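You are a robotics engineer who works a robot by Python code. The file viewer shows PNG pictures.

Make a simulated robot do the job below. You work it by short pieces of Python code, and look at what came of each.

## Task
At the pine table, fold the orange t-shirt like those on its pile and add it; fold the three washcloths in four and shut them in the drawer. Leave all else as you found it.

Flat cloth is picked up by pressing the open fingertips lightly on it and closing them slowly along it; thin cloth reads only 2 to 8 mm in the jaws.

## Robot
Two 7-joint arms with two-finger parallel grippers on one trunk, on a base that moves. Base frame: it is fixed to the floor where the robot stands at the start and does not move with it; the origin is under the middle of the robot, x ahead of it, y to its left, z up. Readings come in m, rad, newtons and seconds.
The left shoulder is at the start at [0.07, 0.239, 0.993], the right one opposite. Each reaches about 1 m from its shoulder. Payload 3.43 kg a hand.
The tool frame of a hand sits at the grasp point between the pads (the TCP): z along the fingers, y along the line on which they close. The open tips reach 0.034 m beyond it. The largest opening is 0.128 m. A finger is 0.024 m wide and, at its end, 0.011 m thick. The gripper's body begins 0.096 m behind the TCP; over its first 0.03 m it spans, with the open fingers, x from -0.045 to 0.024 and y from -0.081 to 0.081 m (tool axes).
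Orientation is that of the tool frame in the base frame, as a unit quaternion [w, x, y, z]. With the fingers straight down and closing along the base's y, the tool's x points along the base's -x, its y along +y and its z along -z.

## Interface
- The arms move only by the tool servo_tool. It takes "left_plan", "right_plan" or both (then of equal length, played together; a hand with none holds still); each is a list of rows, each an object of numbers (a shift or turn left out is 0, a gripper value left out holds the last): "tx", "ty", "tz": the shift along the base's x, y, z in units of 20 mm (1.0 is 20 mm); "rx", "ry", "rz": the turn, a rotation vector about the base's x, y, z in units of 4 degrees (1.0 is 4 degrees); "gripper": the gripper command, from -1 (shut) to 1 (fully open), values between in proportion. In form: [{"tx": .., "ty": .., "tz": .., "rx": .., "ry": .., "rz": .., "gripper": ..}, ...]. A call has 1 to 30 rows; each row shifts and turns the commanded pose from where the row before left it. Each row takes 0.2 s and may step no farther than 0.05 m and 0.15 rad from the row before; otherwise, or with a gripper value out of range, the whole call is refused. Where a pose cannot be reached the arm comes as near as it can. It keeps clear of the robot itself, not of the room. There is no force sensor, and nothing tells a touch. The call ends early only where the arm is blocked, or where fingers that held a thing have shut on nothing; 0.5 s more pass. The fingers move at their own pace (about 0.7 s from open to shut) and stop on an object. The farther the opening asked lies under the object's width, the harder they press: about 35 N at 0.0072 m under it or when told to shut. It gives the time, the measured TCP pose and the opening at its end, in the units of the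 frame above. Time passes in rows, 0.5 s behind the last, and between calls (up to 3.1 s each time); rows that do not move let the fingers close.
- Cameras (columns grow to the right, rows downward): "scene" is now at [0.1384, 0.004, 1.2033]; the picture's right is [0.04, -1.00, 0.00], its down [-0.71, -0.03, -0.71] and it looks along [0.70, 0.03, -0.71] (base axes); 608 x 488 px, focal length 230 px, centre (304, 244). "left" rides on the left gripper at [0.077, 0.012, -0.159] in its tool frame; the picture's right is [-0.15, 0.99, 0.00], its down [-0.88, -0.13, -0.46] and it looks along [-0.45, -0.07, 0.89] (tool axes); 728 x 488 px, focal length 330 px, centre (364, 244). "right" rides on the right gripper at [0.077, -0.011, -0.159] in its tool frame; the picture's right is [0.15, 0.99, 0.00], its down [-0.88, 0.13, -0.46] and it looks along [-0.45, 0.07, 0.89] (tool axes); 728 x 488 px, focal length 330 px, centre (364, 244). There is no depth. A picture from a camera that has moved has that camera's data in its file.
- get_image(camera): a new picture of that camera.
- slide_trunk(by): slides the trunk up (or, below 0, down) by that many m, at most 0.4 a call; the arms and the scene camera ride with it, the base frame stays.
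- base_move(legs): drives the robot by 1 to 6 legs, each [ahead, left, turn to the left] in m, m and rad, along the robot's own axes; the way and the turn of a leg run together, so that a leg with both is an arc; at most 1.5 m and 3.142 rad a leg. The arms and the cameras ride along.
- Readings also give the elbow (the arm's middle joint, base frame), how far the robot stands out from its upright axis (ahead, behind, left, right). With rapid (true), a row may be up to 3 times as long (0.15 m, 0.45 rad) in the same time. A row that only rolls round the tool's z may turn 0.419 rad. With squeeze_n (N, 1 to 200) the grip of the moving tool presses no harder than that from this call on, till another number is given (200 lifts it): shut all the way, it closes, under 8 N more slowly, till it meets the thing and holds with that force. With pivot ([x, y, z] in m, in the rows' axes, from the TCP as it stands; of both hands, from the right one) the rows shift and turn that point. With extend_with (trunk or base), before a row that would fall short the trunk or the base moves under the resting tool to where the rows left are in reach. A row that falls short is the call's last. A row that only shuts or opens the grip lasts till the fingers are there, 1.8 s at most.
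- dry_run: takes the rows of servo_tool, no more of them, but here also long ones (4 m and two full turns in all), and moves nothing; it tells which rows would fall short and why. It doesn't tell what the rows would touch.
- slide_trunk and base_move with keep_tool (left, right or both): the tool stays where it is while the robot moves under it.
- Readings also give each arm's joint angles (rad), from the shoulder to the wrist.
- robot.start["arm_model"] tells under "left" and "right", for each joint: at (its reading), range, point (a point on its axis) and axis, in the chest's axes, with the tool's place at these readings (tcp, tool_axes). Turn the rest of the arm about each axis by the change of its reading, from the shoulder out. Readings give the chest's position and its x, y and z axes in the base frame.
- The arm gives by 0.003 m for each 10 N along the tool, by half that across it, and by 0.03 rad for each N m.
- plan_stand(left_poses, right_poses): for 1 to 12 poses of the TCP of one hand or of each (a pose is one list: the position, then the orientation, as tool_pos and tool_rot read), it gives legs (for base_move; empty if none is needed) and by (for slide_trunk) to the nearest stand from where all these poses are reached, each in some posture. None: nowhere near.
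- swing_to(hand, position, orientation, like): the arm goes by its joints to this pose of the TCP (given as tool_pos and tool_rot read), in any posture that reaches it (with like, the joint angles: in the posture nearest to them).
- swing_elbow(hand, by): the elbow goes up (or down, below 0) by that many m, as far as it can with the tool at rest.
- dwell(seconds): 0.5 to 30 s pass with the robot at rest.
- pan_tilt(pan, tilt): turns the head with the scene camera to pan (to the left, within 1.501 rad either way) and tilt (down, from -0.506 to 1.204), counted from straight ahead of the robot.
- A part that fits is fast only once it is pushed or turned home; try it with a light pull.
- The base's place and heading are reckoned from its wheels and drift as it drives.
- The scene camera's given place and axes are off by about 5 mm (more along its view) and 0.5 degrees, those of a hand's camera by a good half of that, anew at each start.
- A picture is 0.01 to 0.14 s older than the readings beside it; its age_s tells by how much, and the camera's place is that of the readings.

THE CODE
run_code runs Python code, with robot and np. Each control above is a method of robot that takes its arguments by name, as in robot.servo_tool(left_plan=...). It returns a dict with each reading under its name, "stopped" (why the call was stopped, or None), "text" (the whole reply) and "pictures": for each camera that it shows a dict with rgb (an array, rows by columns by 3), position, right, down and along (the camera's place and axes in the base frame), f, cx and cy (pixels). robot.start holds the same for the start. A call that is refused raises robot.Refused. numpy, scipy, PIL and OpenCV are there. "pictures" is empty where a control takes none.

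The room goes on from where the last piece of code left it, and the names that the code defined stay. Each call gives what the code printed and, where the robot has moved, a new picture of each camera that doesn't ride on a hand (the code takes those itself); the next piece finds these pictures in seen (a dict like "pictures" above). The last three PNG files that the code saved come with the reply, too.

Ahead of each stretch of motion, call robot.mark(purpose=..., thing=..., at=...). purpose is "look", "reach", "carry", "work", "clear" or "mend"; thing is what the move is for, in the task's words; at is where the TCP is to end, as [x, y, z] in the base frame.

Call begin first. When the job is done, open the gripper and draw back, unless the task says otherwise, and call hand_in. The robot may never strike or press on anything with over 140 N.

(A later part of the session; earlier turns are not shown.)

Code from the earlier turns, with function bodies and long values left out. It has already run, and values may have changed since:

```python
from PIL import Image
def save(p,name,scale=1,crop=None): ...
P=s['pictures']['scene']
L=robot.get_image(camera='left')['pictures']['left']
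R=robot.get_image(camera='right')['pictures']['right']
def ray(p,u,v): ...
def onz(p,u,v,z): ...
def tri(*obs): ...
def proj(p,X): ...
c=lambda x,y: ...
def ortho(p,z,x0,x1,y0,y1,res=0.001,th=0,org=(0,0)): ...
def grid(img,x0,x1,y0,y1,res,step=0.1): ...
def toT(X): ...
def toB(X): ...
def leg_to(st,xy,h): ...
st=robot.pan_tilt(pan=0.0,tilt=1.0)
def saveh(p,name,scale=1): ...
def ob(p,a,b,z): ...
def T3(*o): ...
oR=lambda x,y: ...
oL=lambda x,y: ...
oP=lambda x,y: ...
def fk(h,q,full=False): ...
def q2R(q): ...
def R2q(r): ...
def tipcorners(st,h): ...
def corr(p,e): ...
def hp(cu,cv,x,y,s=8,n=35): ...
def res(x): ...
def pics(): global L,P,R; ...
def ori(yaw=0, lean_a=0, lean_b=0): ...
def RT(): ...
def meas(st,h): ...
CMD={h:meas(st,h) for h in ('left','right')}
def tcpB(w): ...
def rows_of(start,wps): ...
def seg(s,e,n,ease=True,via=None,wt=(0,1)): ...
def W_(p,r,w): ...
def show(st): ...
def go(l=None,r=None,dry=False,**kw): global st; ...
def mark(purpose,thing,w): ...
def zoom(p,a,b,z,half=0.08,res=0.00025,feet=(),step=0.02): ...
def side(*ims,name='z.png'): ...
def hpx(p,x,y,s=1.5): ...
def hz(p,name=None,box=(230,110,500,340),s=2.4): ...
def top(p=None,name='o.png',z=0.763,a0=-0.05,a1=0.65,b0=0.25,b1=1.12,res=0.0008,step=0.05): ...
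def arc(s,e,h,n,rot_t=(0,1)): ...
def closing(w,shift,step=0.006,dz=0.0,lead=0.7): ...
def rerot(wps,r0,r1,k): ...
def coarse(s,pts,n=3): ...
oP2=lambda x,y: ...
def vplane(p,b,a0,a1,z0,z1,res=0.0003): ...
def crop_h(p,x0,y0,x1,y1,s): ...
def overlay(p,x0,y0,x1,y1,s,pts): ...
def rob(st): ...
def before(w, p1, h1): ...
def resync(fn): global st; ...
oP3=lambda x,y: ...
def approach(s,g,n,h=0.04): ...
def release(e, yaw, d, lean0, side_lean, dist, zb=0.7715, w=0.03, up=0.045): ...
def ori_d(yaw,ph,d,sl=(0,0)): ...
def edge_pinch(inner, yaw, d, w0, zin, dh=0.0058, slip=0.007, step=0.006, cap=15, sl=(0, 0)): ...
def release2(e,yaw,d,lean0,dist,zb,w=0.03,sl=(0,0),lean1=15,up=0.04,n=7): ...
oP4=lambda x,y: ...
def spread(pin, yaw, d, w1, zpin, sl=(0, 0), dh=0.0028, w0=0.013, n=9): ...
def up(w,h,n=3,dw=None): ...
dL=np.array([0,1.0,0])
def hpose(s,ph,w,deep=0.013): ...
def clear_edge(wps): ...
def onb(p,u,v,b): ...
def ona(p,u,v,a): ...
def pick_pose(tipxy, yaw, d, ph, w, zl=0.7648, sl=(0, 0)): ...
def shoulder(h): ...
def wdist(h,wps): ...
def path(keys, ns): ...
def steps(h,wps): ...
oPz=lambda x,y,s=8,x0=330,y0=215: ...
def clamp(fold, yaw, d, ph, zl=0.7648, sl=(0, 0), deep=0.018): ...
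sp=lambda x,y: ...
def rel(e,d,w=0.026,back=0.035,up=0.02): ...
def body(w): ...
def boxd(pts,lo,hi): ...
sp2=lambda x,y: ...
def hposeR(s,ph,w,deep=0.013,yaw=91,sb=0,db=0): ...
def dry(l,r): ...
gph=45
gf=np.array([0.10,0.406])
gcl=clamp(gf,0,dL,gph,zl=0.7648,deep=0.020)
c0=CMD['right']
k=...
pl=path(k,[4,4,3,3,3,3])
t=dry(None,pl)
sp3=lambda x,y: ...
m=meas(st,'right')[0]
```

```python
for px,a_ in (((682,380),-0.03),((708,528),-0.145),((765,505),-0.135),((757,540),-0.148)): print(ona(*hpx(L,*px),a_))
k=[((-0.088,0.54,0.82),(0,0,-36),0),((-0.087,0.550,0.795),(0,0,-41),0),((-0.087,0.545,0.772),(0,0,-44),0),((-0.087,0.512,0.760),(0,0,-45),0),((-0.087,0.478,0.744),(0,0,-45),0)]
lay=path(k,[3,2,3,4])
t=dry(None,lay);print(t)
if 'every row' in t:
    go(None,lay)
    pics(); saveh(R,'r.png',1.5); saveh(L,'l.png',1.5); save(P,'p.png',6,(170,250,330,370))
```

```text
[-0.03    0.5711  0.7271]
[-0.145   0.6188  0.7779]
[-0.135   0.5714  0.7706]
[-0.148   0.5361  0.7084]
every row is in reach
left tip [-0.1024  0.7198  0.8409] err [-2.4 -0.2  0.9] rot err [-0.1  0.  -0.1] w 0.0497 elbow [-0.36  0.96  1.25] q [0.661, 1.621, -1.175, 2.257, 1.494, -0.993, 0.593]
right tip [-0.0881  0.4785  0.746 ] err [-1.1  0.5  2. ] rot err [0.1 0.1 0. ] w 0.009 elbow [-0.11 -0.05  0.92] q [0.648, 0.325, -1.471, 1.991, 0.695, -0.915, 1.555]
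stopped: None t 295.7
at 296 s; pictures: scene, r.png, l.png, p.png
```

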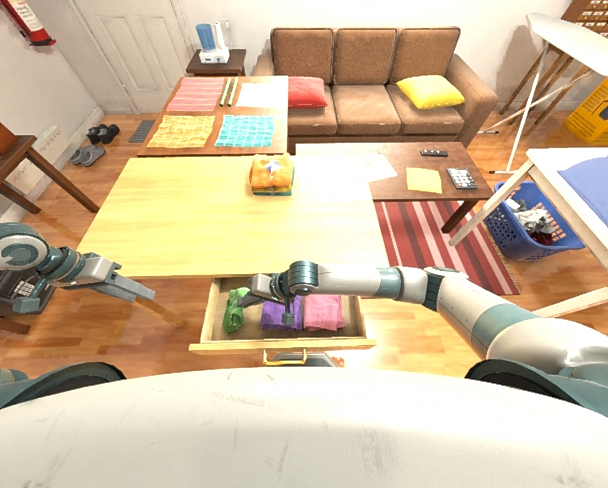

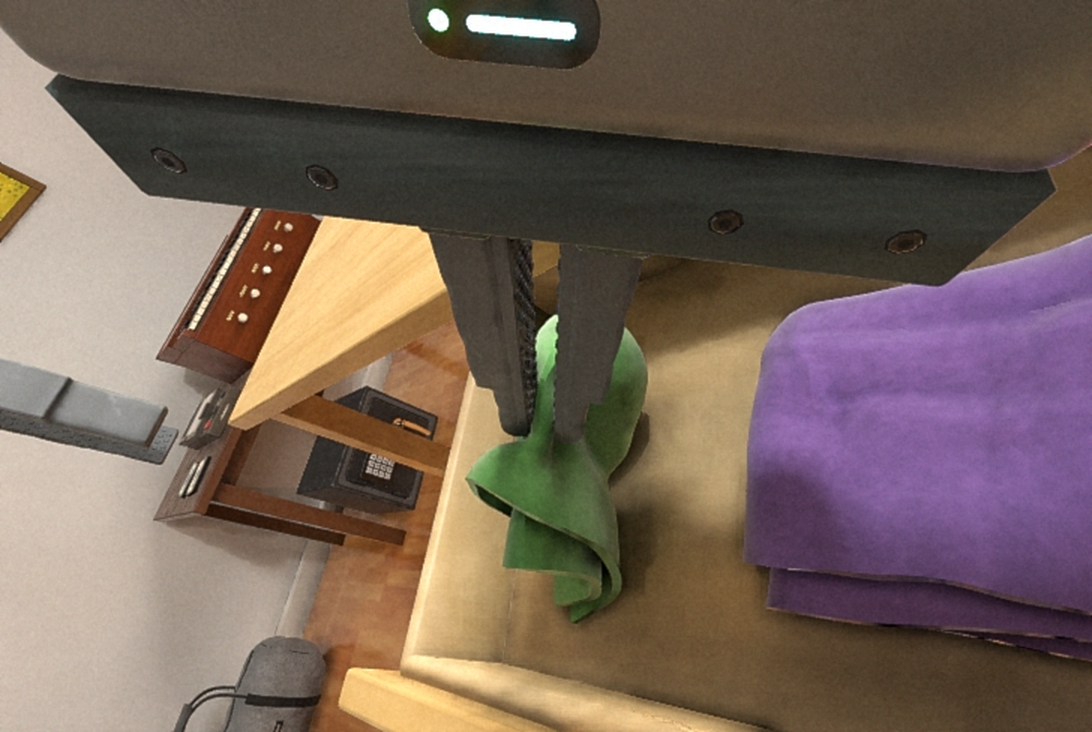

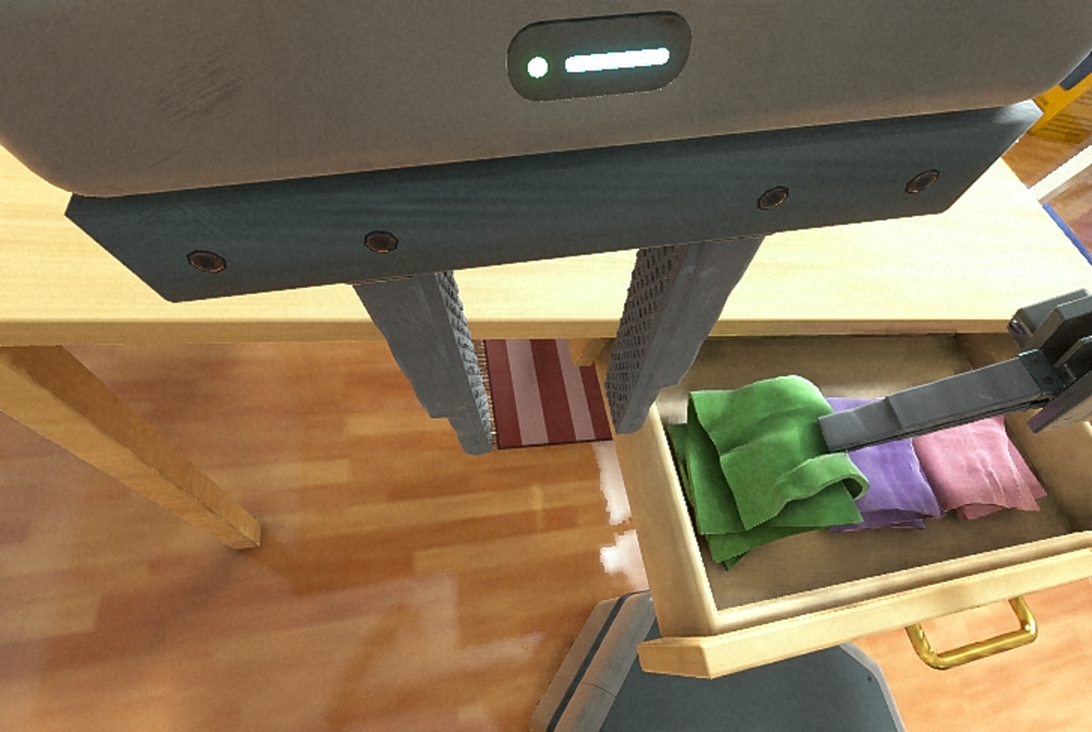

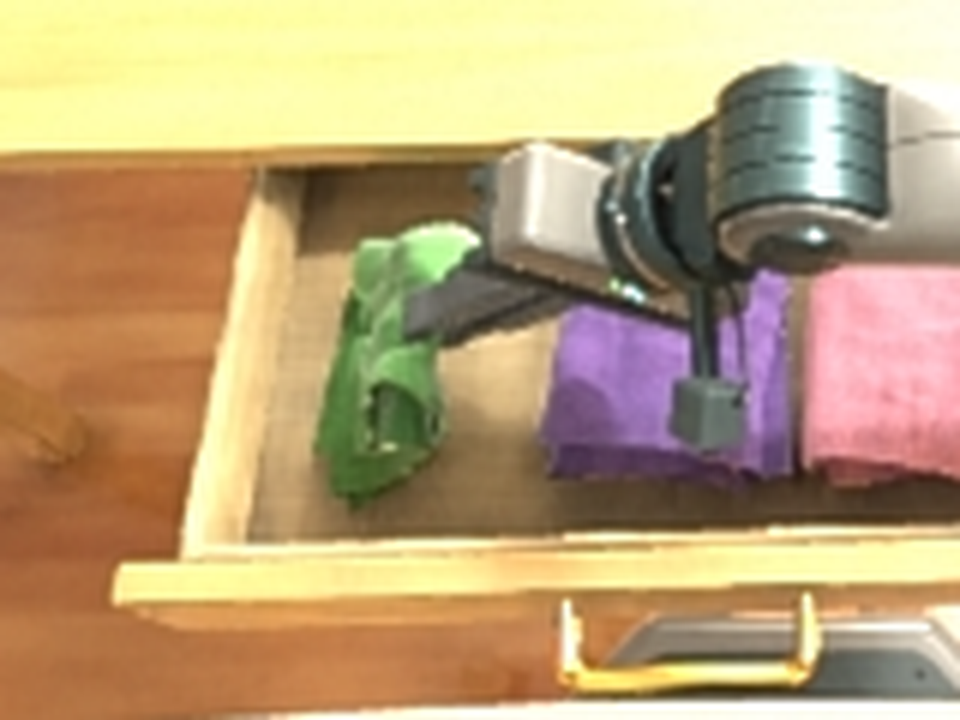

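```python
k=[((-0.087,0.478,0.744),(0,0,-45),0),((-0.086,0.460,0.715),(0,0,-45),0),((-0.085,0.456,0.679),(0,0,-44),0)]
lay=path(k,[4,5])
t=dry(None,lay);print(t)
if 'every row' in t:
    go(None,lay)
    pics(); saveh(R,'r.png',1.5); saveh(L,'l.png',1.5); save(P,'p.png',6,(170,250,330,370))
```

```text
every row is in reach
left tip [-0.1024  0.7199  0.8409] err [-2.4 -0.1  0.9] rot err [-0.1  0.  -0.1] w 0.0497 elbow [-0.36  0.96  1.25] q [0.661, 1.621, -1.175, 2.258, 1.496, -0.995, 0.593]
right tip [-0.0862  0.456   0.6814] err [-1.2 -0.   2.4] rot err [0.  0.2 0.1] w 0.009 elbow [-0.13 -0.07  0.91] q [0.609, 0.363, -1.518, 1.871, 0.705, -0.78, 1.459]
stopped: None t 297.8
at 298 s; pictures: scene, r.png, l.png, p.png
```

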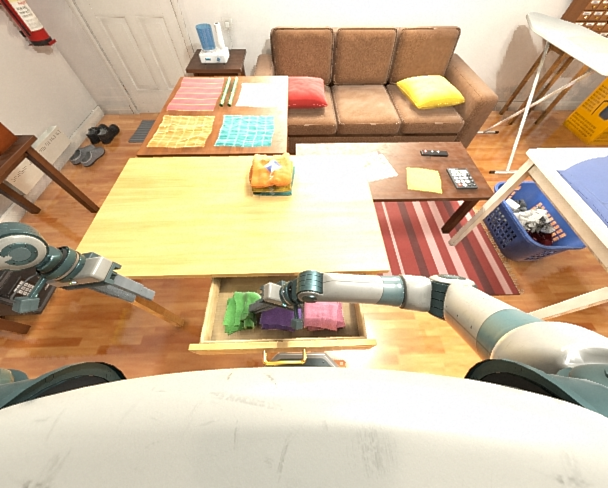

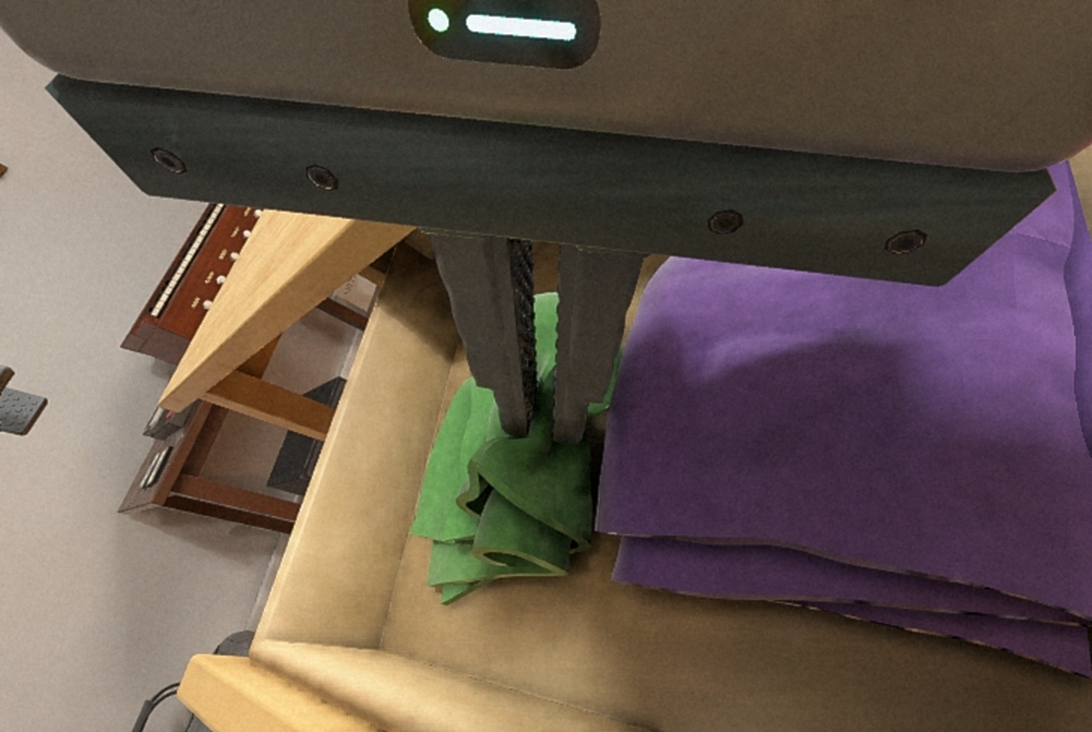

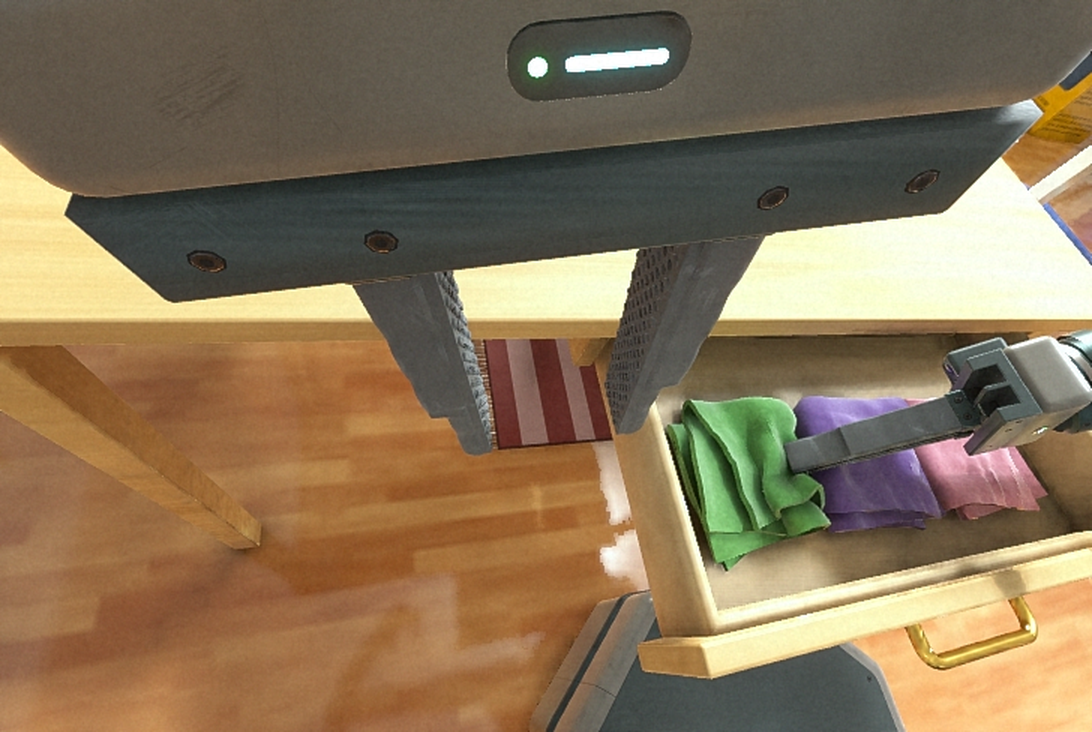

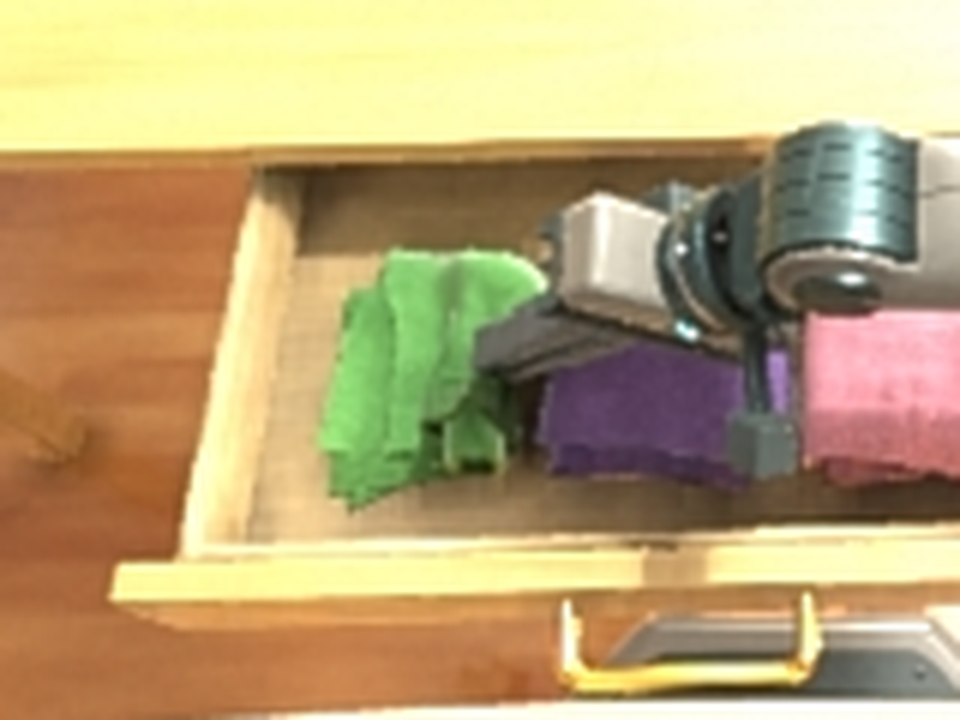

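```python
k=[(CMD['right'][0],(0,0,-44),0),((-0.087,0.485,0.76),(0,0,-44),0),((-0.088,0.54,0.845),(0,0,-44),0),((-0.088,0.605,0.862),(0,0,-45),0),((-0.088,0.622,0.832),(0,0,-46),0),((-0.087,0.585,0.805),(0,0,-47),0),((-0.086,0.535,0.775),(0,0,-48),0)]
lay=path(k,[4,4,3,3,3,4])
print(steps('right',lay),np.round(wdist('right',lay),2))
t=dry(None,lay);print(t)
if 'every row' in t:
    mark('mend','green washcloth, to lay it flat',W_((-0.085,0.456,0.679),ori(0,0,-44),0))
    go(None,lay)
    pics(); saveh(R,'r.png',1.5); saveh(L,'l.png',1.5); save(P,'p.png',6,(170,250,330,370))
```

```text
(np.float64(0.028), np.float64(0.007)) [0.51 0.5  0.48 0.47 0.47 0.46 0.46 0.46 0.47 0.48 0.5  0.5  0.51 0.52
 0.52 0.51 0.51 0.5  0.5  0.49 0.49]
every row is in reach
left tip [-0.1023  0.7196  0.841 ] err [-2.3 -0.4  1. ] rot err [-0.1  0.  -0.1] w 0.0497 elbow [-0.36  0.96  1.25] q [0.661, 1.621, -1.175, 2.258, 1.494, -0.995, 0.595]
right tip [-0.0871  0.5349  0.7773] err [-1.1 -0.1  2.3] rot err [0.1 0.  0.1] w 0.0088 elbow [-0.1  -0.    0.92] q [0.67, 0.211, -1.459, 1.951, 0.681, -0.929, 1.602]
stopped: None t 302.5
at 303 s; pictures: scene, r.png, l.png, p.png
```

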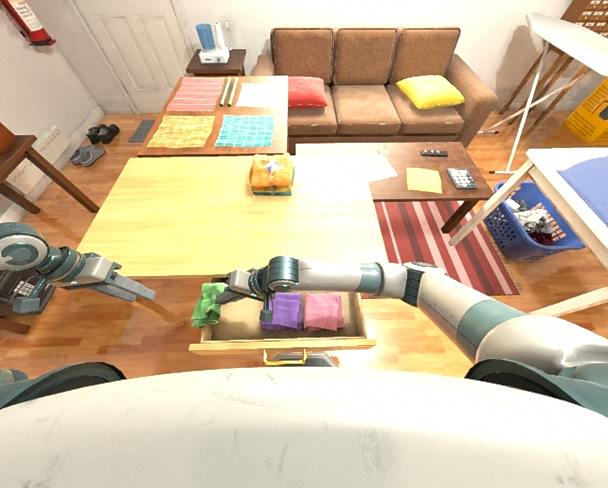

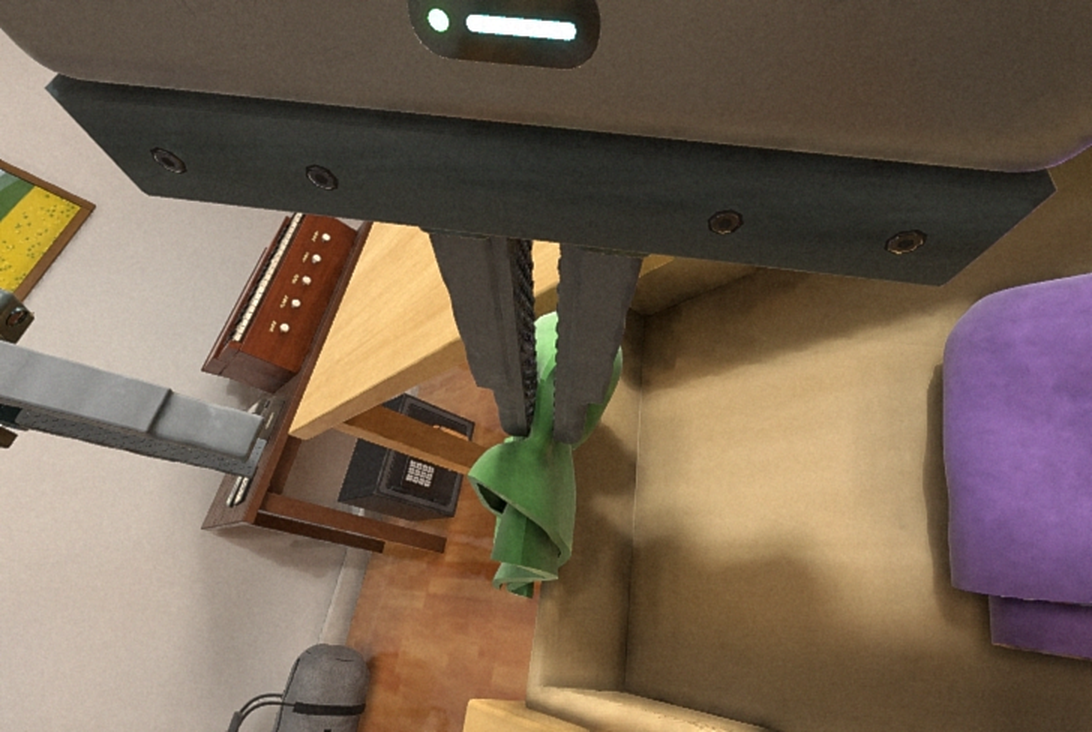

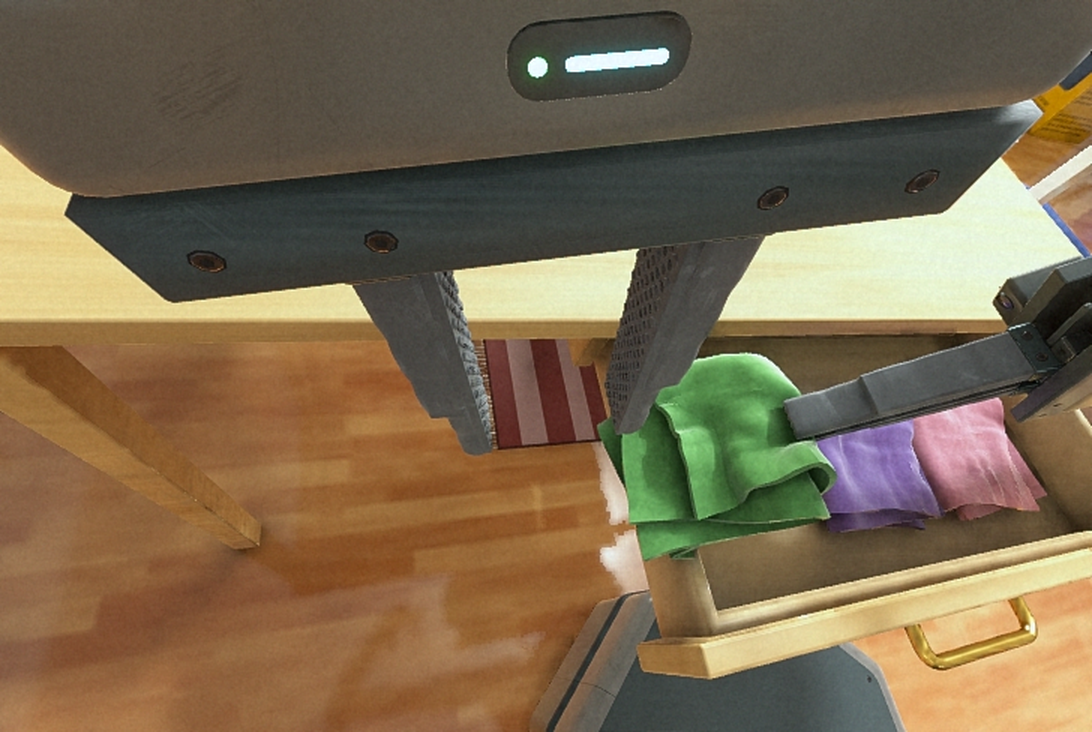

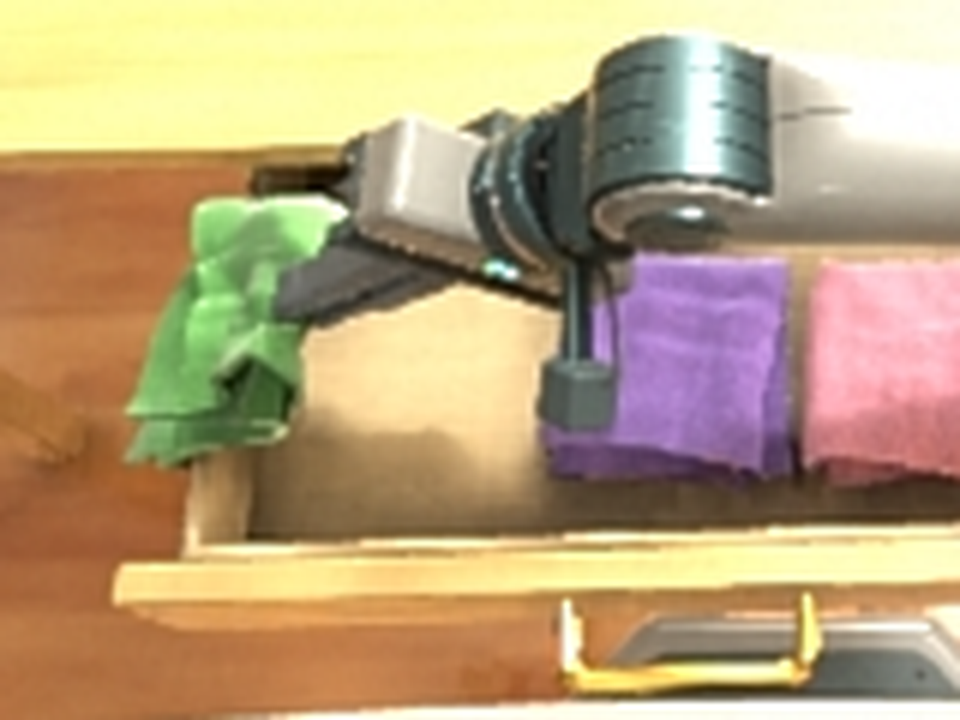

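```python
k=[(CMD['right'][0],(0,0,-48),0),((-0.085,0.492,0.735),(0,0,-48),0),((-0.085,0.466,0.698),(0,0,-47),0),((-0.085,0.455,0.680),(0,0,-45),0)]
lay=path(k,[4,4,3])
t=dry(None,lay);print(t)
if 'every row' in t:
    go(None,lay)
    pics(); saveh(R,'r.png',1.5); saveh(L,'l.png',1.5); save(P,'p.png',6,(170,250,330,370))
```

```text
every row is in reach
left tip [-0.1023  0.7195  0.8411] err [-2.3 -0.5  1.1] rot err [-0.1  0.  -0.1] w 0.0497 elbow [-0.36  0.96  1.25] q [0.661, 1.621, -1.175, 2.258, 1.496, -0.995, 0.593]
right tip [-0.0855  0.4542  0.6818] err [-0.5 -0.8  1.8] rot err [0.3 0.2 0.1] w 0.0081 elbow [-0.13 -0.07  0.91] q [0.613, 0.375, -1.527, 1.868, 0.712, -0.742, 1.452]
stopped: None t 305.5
at 305 s; pictures: scene, r.png, l.png, p.png
```

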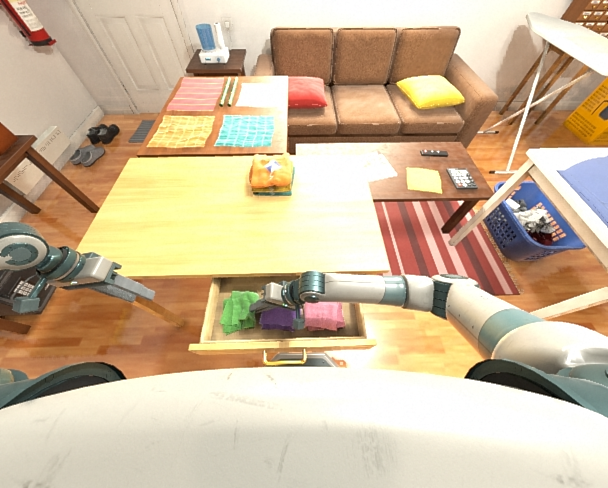

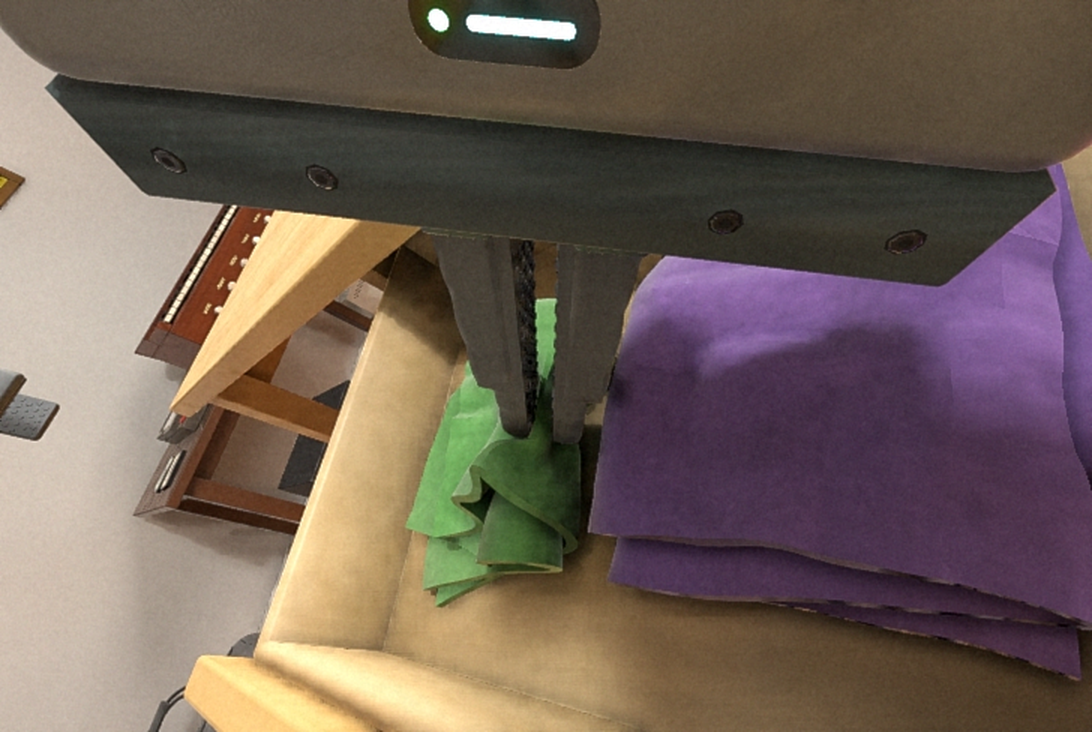

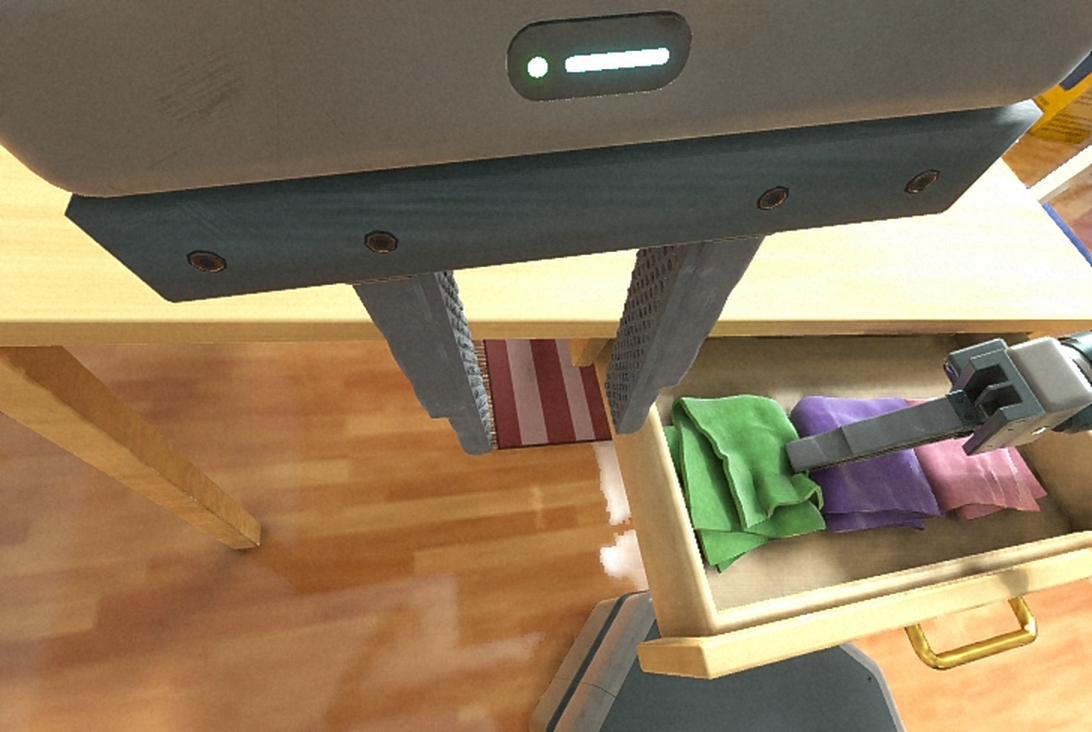

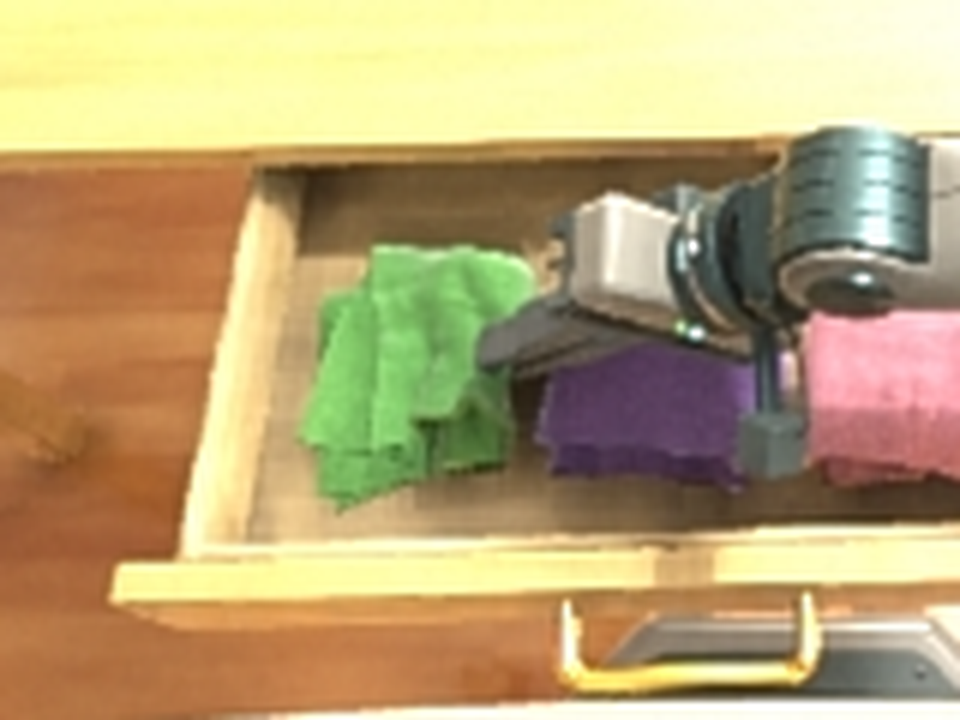

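```python
r1=rel(CMD['right'],dL,w=0.024,back=0.04,up=0.028)
t=dry(None,r1);print(t)
if 'every row' in t:
    mark('clear','green washcloth',r1[-1])
    go(None,r1)
    pics(); saveh(R,'r.png',1.5); saveh(L,'l.png',1.5); save(P,'p.png',6,(170,250,330,370))
```

```text
every row is in reach
left tip [-0.1023  0.7195  0.841 ] err [-2.3 -0.5  1. ] rot err [-0.1  0.  -0.1] w 0.0497 elbow [-0.36  0.96  1.25] q [0.661, 1.621, -1.175, 2.257, 1.497, -0.995, 0.593]
right tip [-0.0856  0.4201  0.7164] err [-0.6 -0.6  1.8] rot err [ 0.2  0.2 -0.1] w 0.0241 elbow [-0.13 -0.11  0.93] q [0.648, 0.463, -1.513, 2.002, 0.733, -0.789, 1.487]
stopped: None t 307.1
at 307 s; pictures: scene, r.png, l.png, p.png
```

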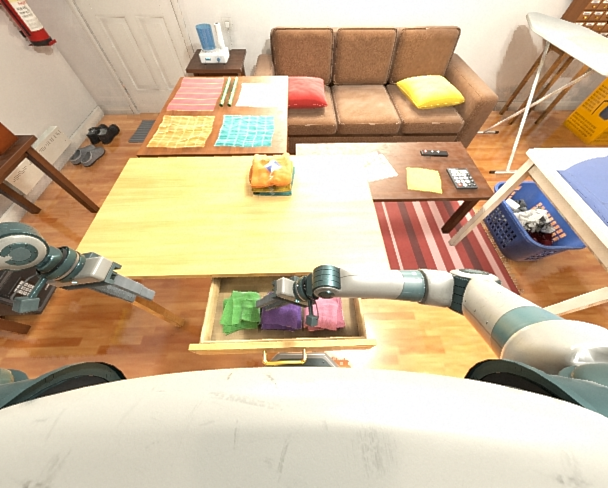

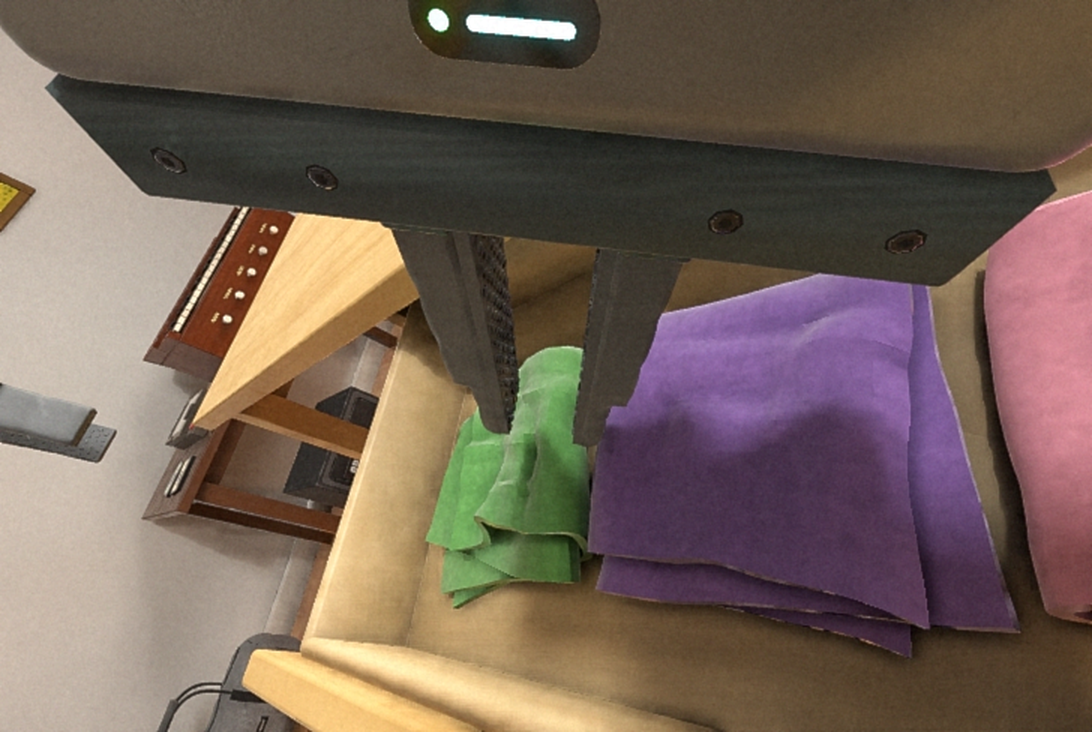

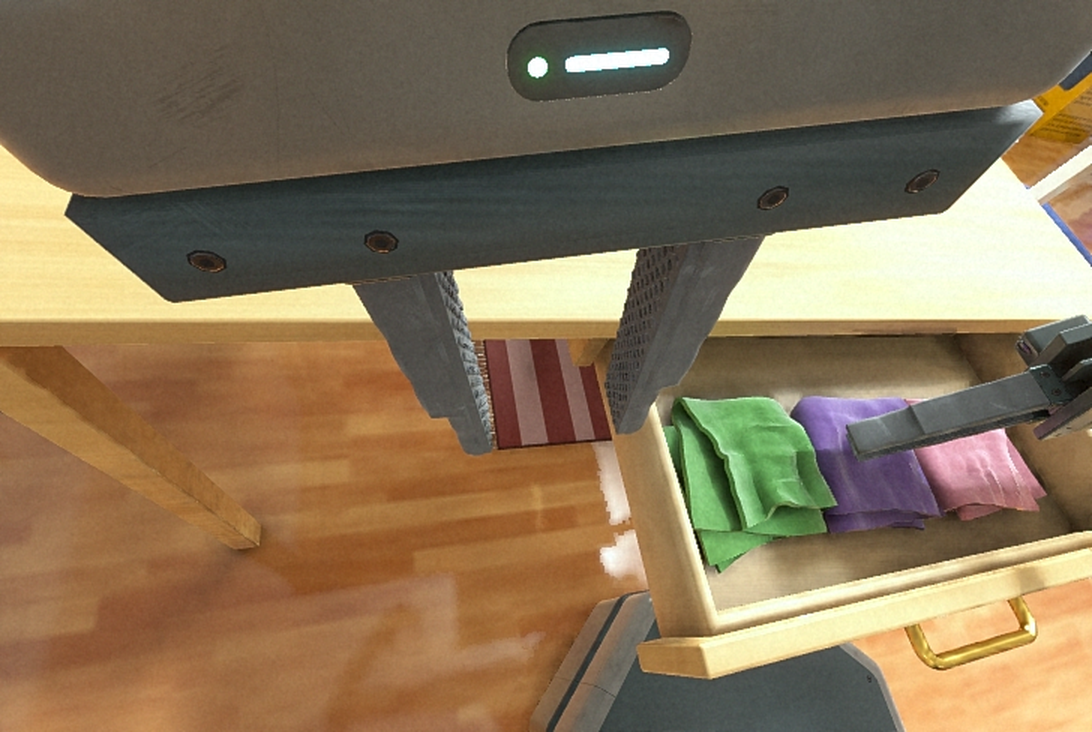

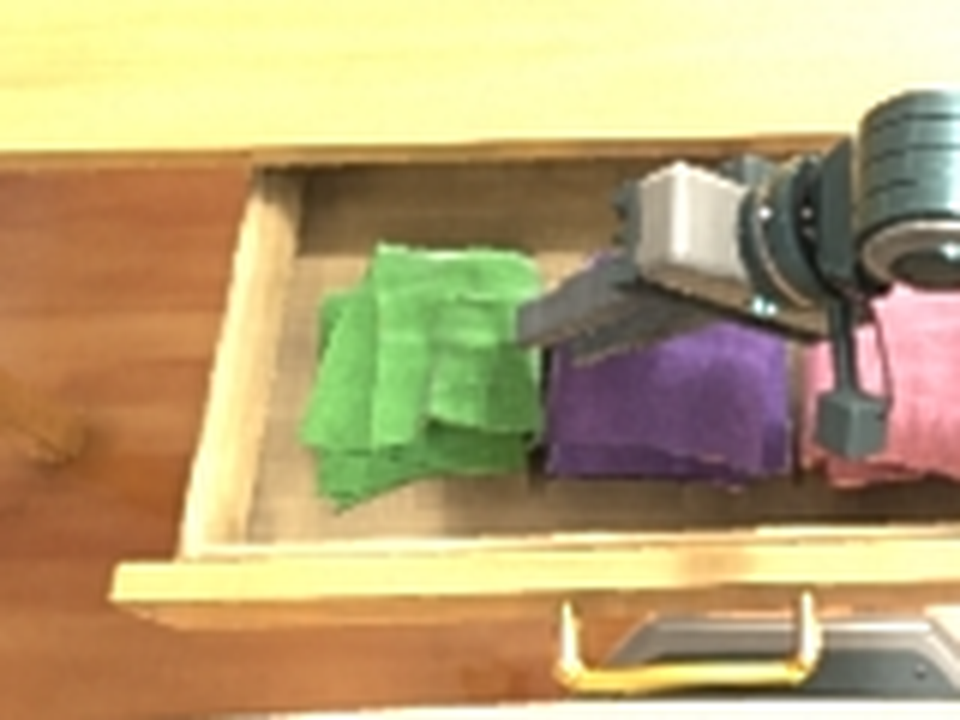

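```python
Image.open('r.png').crop((400,320,640,640)).resize((960,1280),Image.LANCZOS).save('r2.png')
Image.open('l.png').crop((640,370,880,600)).resize((1200,1150),Image.LANCZOS).save('l2.png')
for nm,r_,l_,s_ in (('bot outer',(455,607),(720,573),(340,512)),('bot inner',(442,592),(709,566),(322,492)),('top inner',(427,541),(694,529),(301,441)),('top outer',(447,548),(744,531),(374,448)),('ridge near',(477,520),(778,507),(424,420)),('fold outer',(586,540),(836,505),(541,430)),('fold inner',(577,583),(826,532),(527,472))):
    x,e=T3(hpx(R,*r_),hpx(L,*l_),sp3(*s_));print(nm,np.round(x,3),e)
```

```text
bot outer [-0.163  0.537  0.656] [0.0011 0.0012 0.0012]
bot inner [-0.155  0.547  0.66 ] [0.0008 0.0025 0.0027]
top inner [-0.13   0.559  0.671] [0.0007 0.0014 0.001 ]
top outer [-0.135  0.519  0.679] [0.0029 0.0031 0.0034]
ridge near [-0.122  0.489  0.688] [0.0013 0.0015 0.0005]
fold outer [-0.127  0.426  0.679] [0.0023 0.0011 0.0021]
fold inner [-0.145  0.435  0.669] [0.0005 0.0003 0.0002]
at 307 s; pictures: r2.png, l2.png
```

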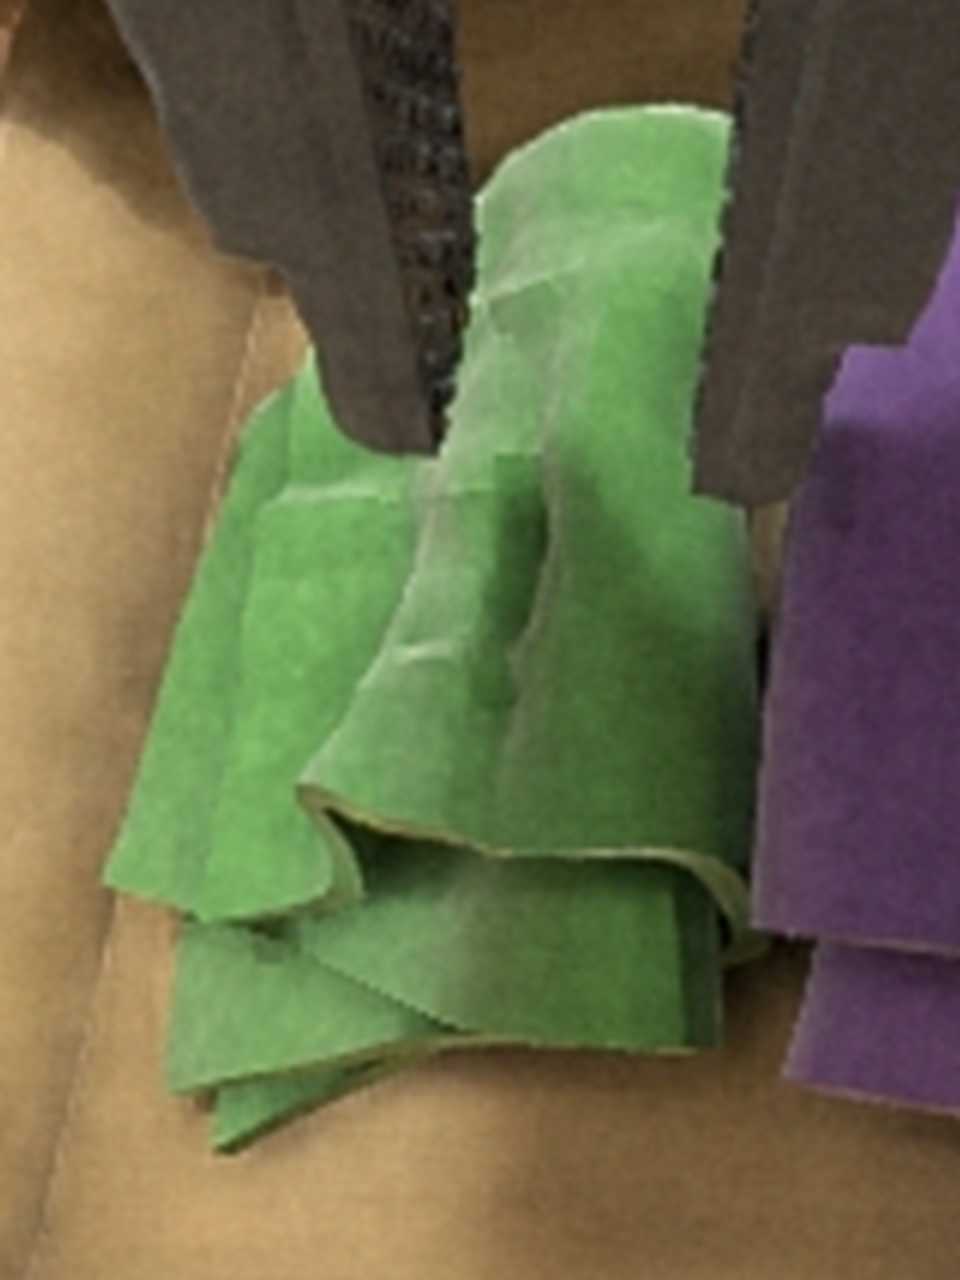

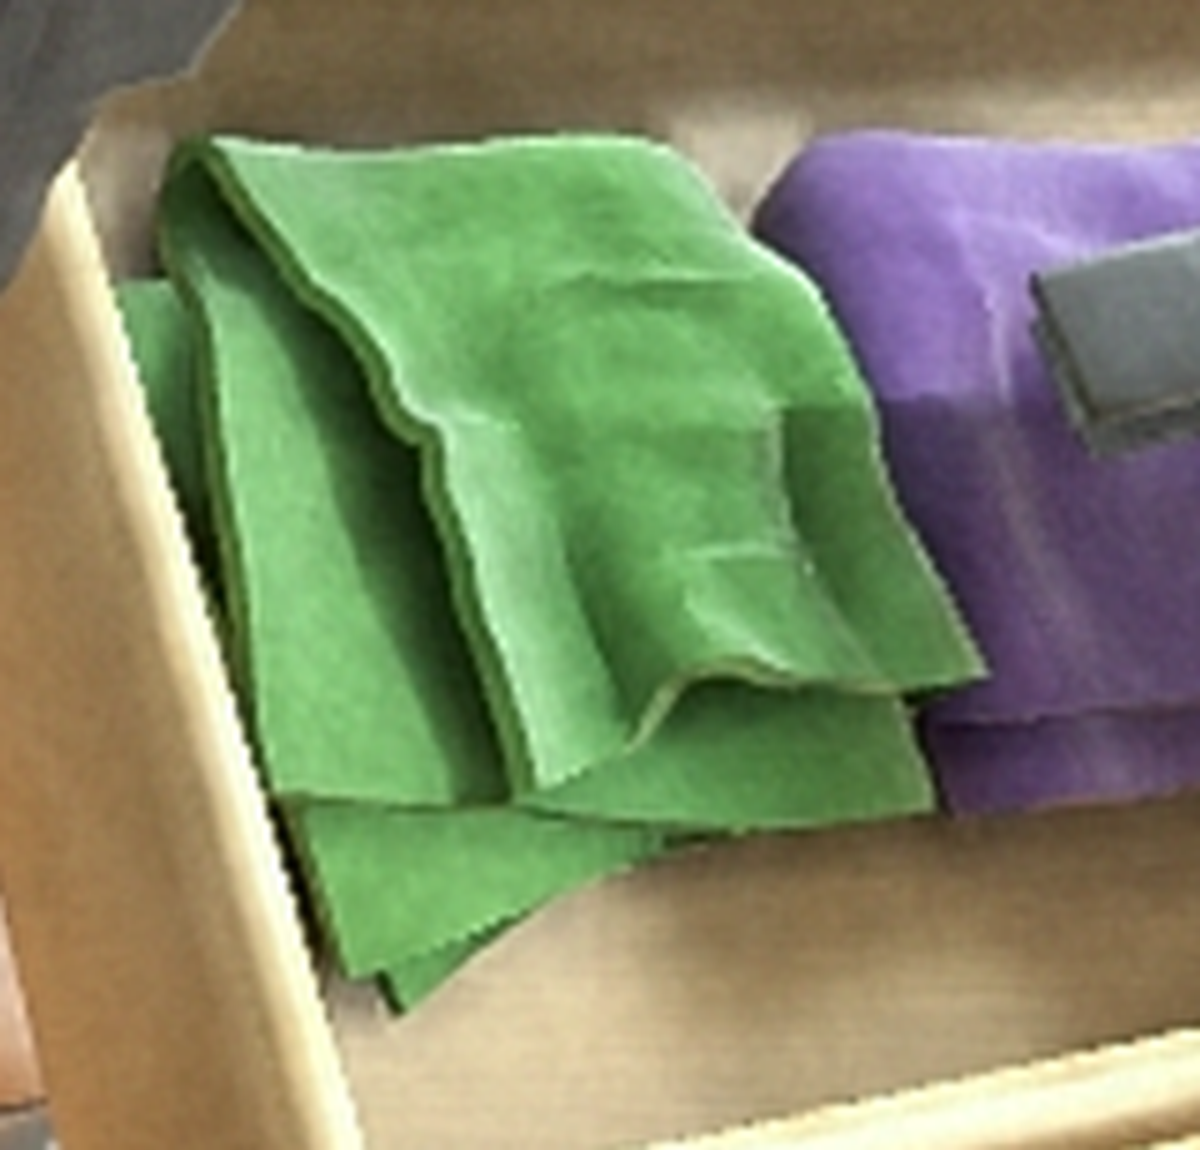

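```python
s0=pick_pose((-0.112,0.511),0,dL,24,0.024,0.6725)
s1=pick_pose((-0.127,0.534),0,dL,24,0.024,0.6725)
s2=(s1[0]+[-0.002,0.002,0.035],s1[1],0.024)
pl=seg(CMD['right'],s0,8,via=[(-0.10,0.48,0.735),(-0.112,0.52,0.715)])+seg(s0,s1,5)+seg(s1,s2,3)
print(np.round([w[0] for w in pl],3),steps('right',pl))
t=dry(None,pl);print(t)
if 'every row' in t:
    mark('mend','green washcloth, smooth its top layer',s1)
    go(None,pl[:8])
    pics(); saveh(R,'r.png',1.5); saveh(L,'l.png',1.5)
    Image.open('r.png').crop((380,320,740,660)).resize((1080,1020),Image.LANCZOS).save('r2.png')
    Image.open('l.png').crop((640,340,900,600)).resize((1040,1040),Image.LANCZOS).save('l2.png')
```

```text
[[-0.089  0.435  0.719]
 [-0.094  0.454  0.722]
 [-0.099  0.474  0.722]
 [-0.104  0.493  0.718]
 [-0.108  0.507  0.709]
 [-0.111  0.516  0.698]
 [-0.112  0.521  0.686]
 [-0.112  0.522  0.677]
 [-0.114  0.525  0.677]
 [-0.118  0.531  0.677]
 [-0.121  0.536  0.677]
 [-0.125  0.541  0.677]
 [-0.127  0.545  0.677]
 [-0.128  0.546  0.688]
 [-0.128  0.546  0.702]
 [-0.129  0.547  0.712]] (np.float64(0.022), np.float64(0.057))
every row is in reach
left tip [-0.1023  0.7195  0.841 ] err [-2.3 -0.5  1. ] rot err [-0.1  0.  -0.1] w 0.0497 elbow [-0.36  0.96  1.25] q [0.661, 1.62, -1.175, 2.258, 1.494, -0.995, 0.597]
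right tip [-0.1126  0.5214  0.6792] err [-0.6 -0.5  1.8] rot err [-0.   0.2  0.2] w 0.0241 elbow [-0.1   0.07  0.92] q [0.686, 0.035, -1.585, 1.759, 0.646, -1.262, 1.684]
stopped: None t 309.8
at 310 s; pictures: scene, l.png, r2.png, l2.png
```

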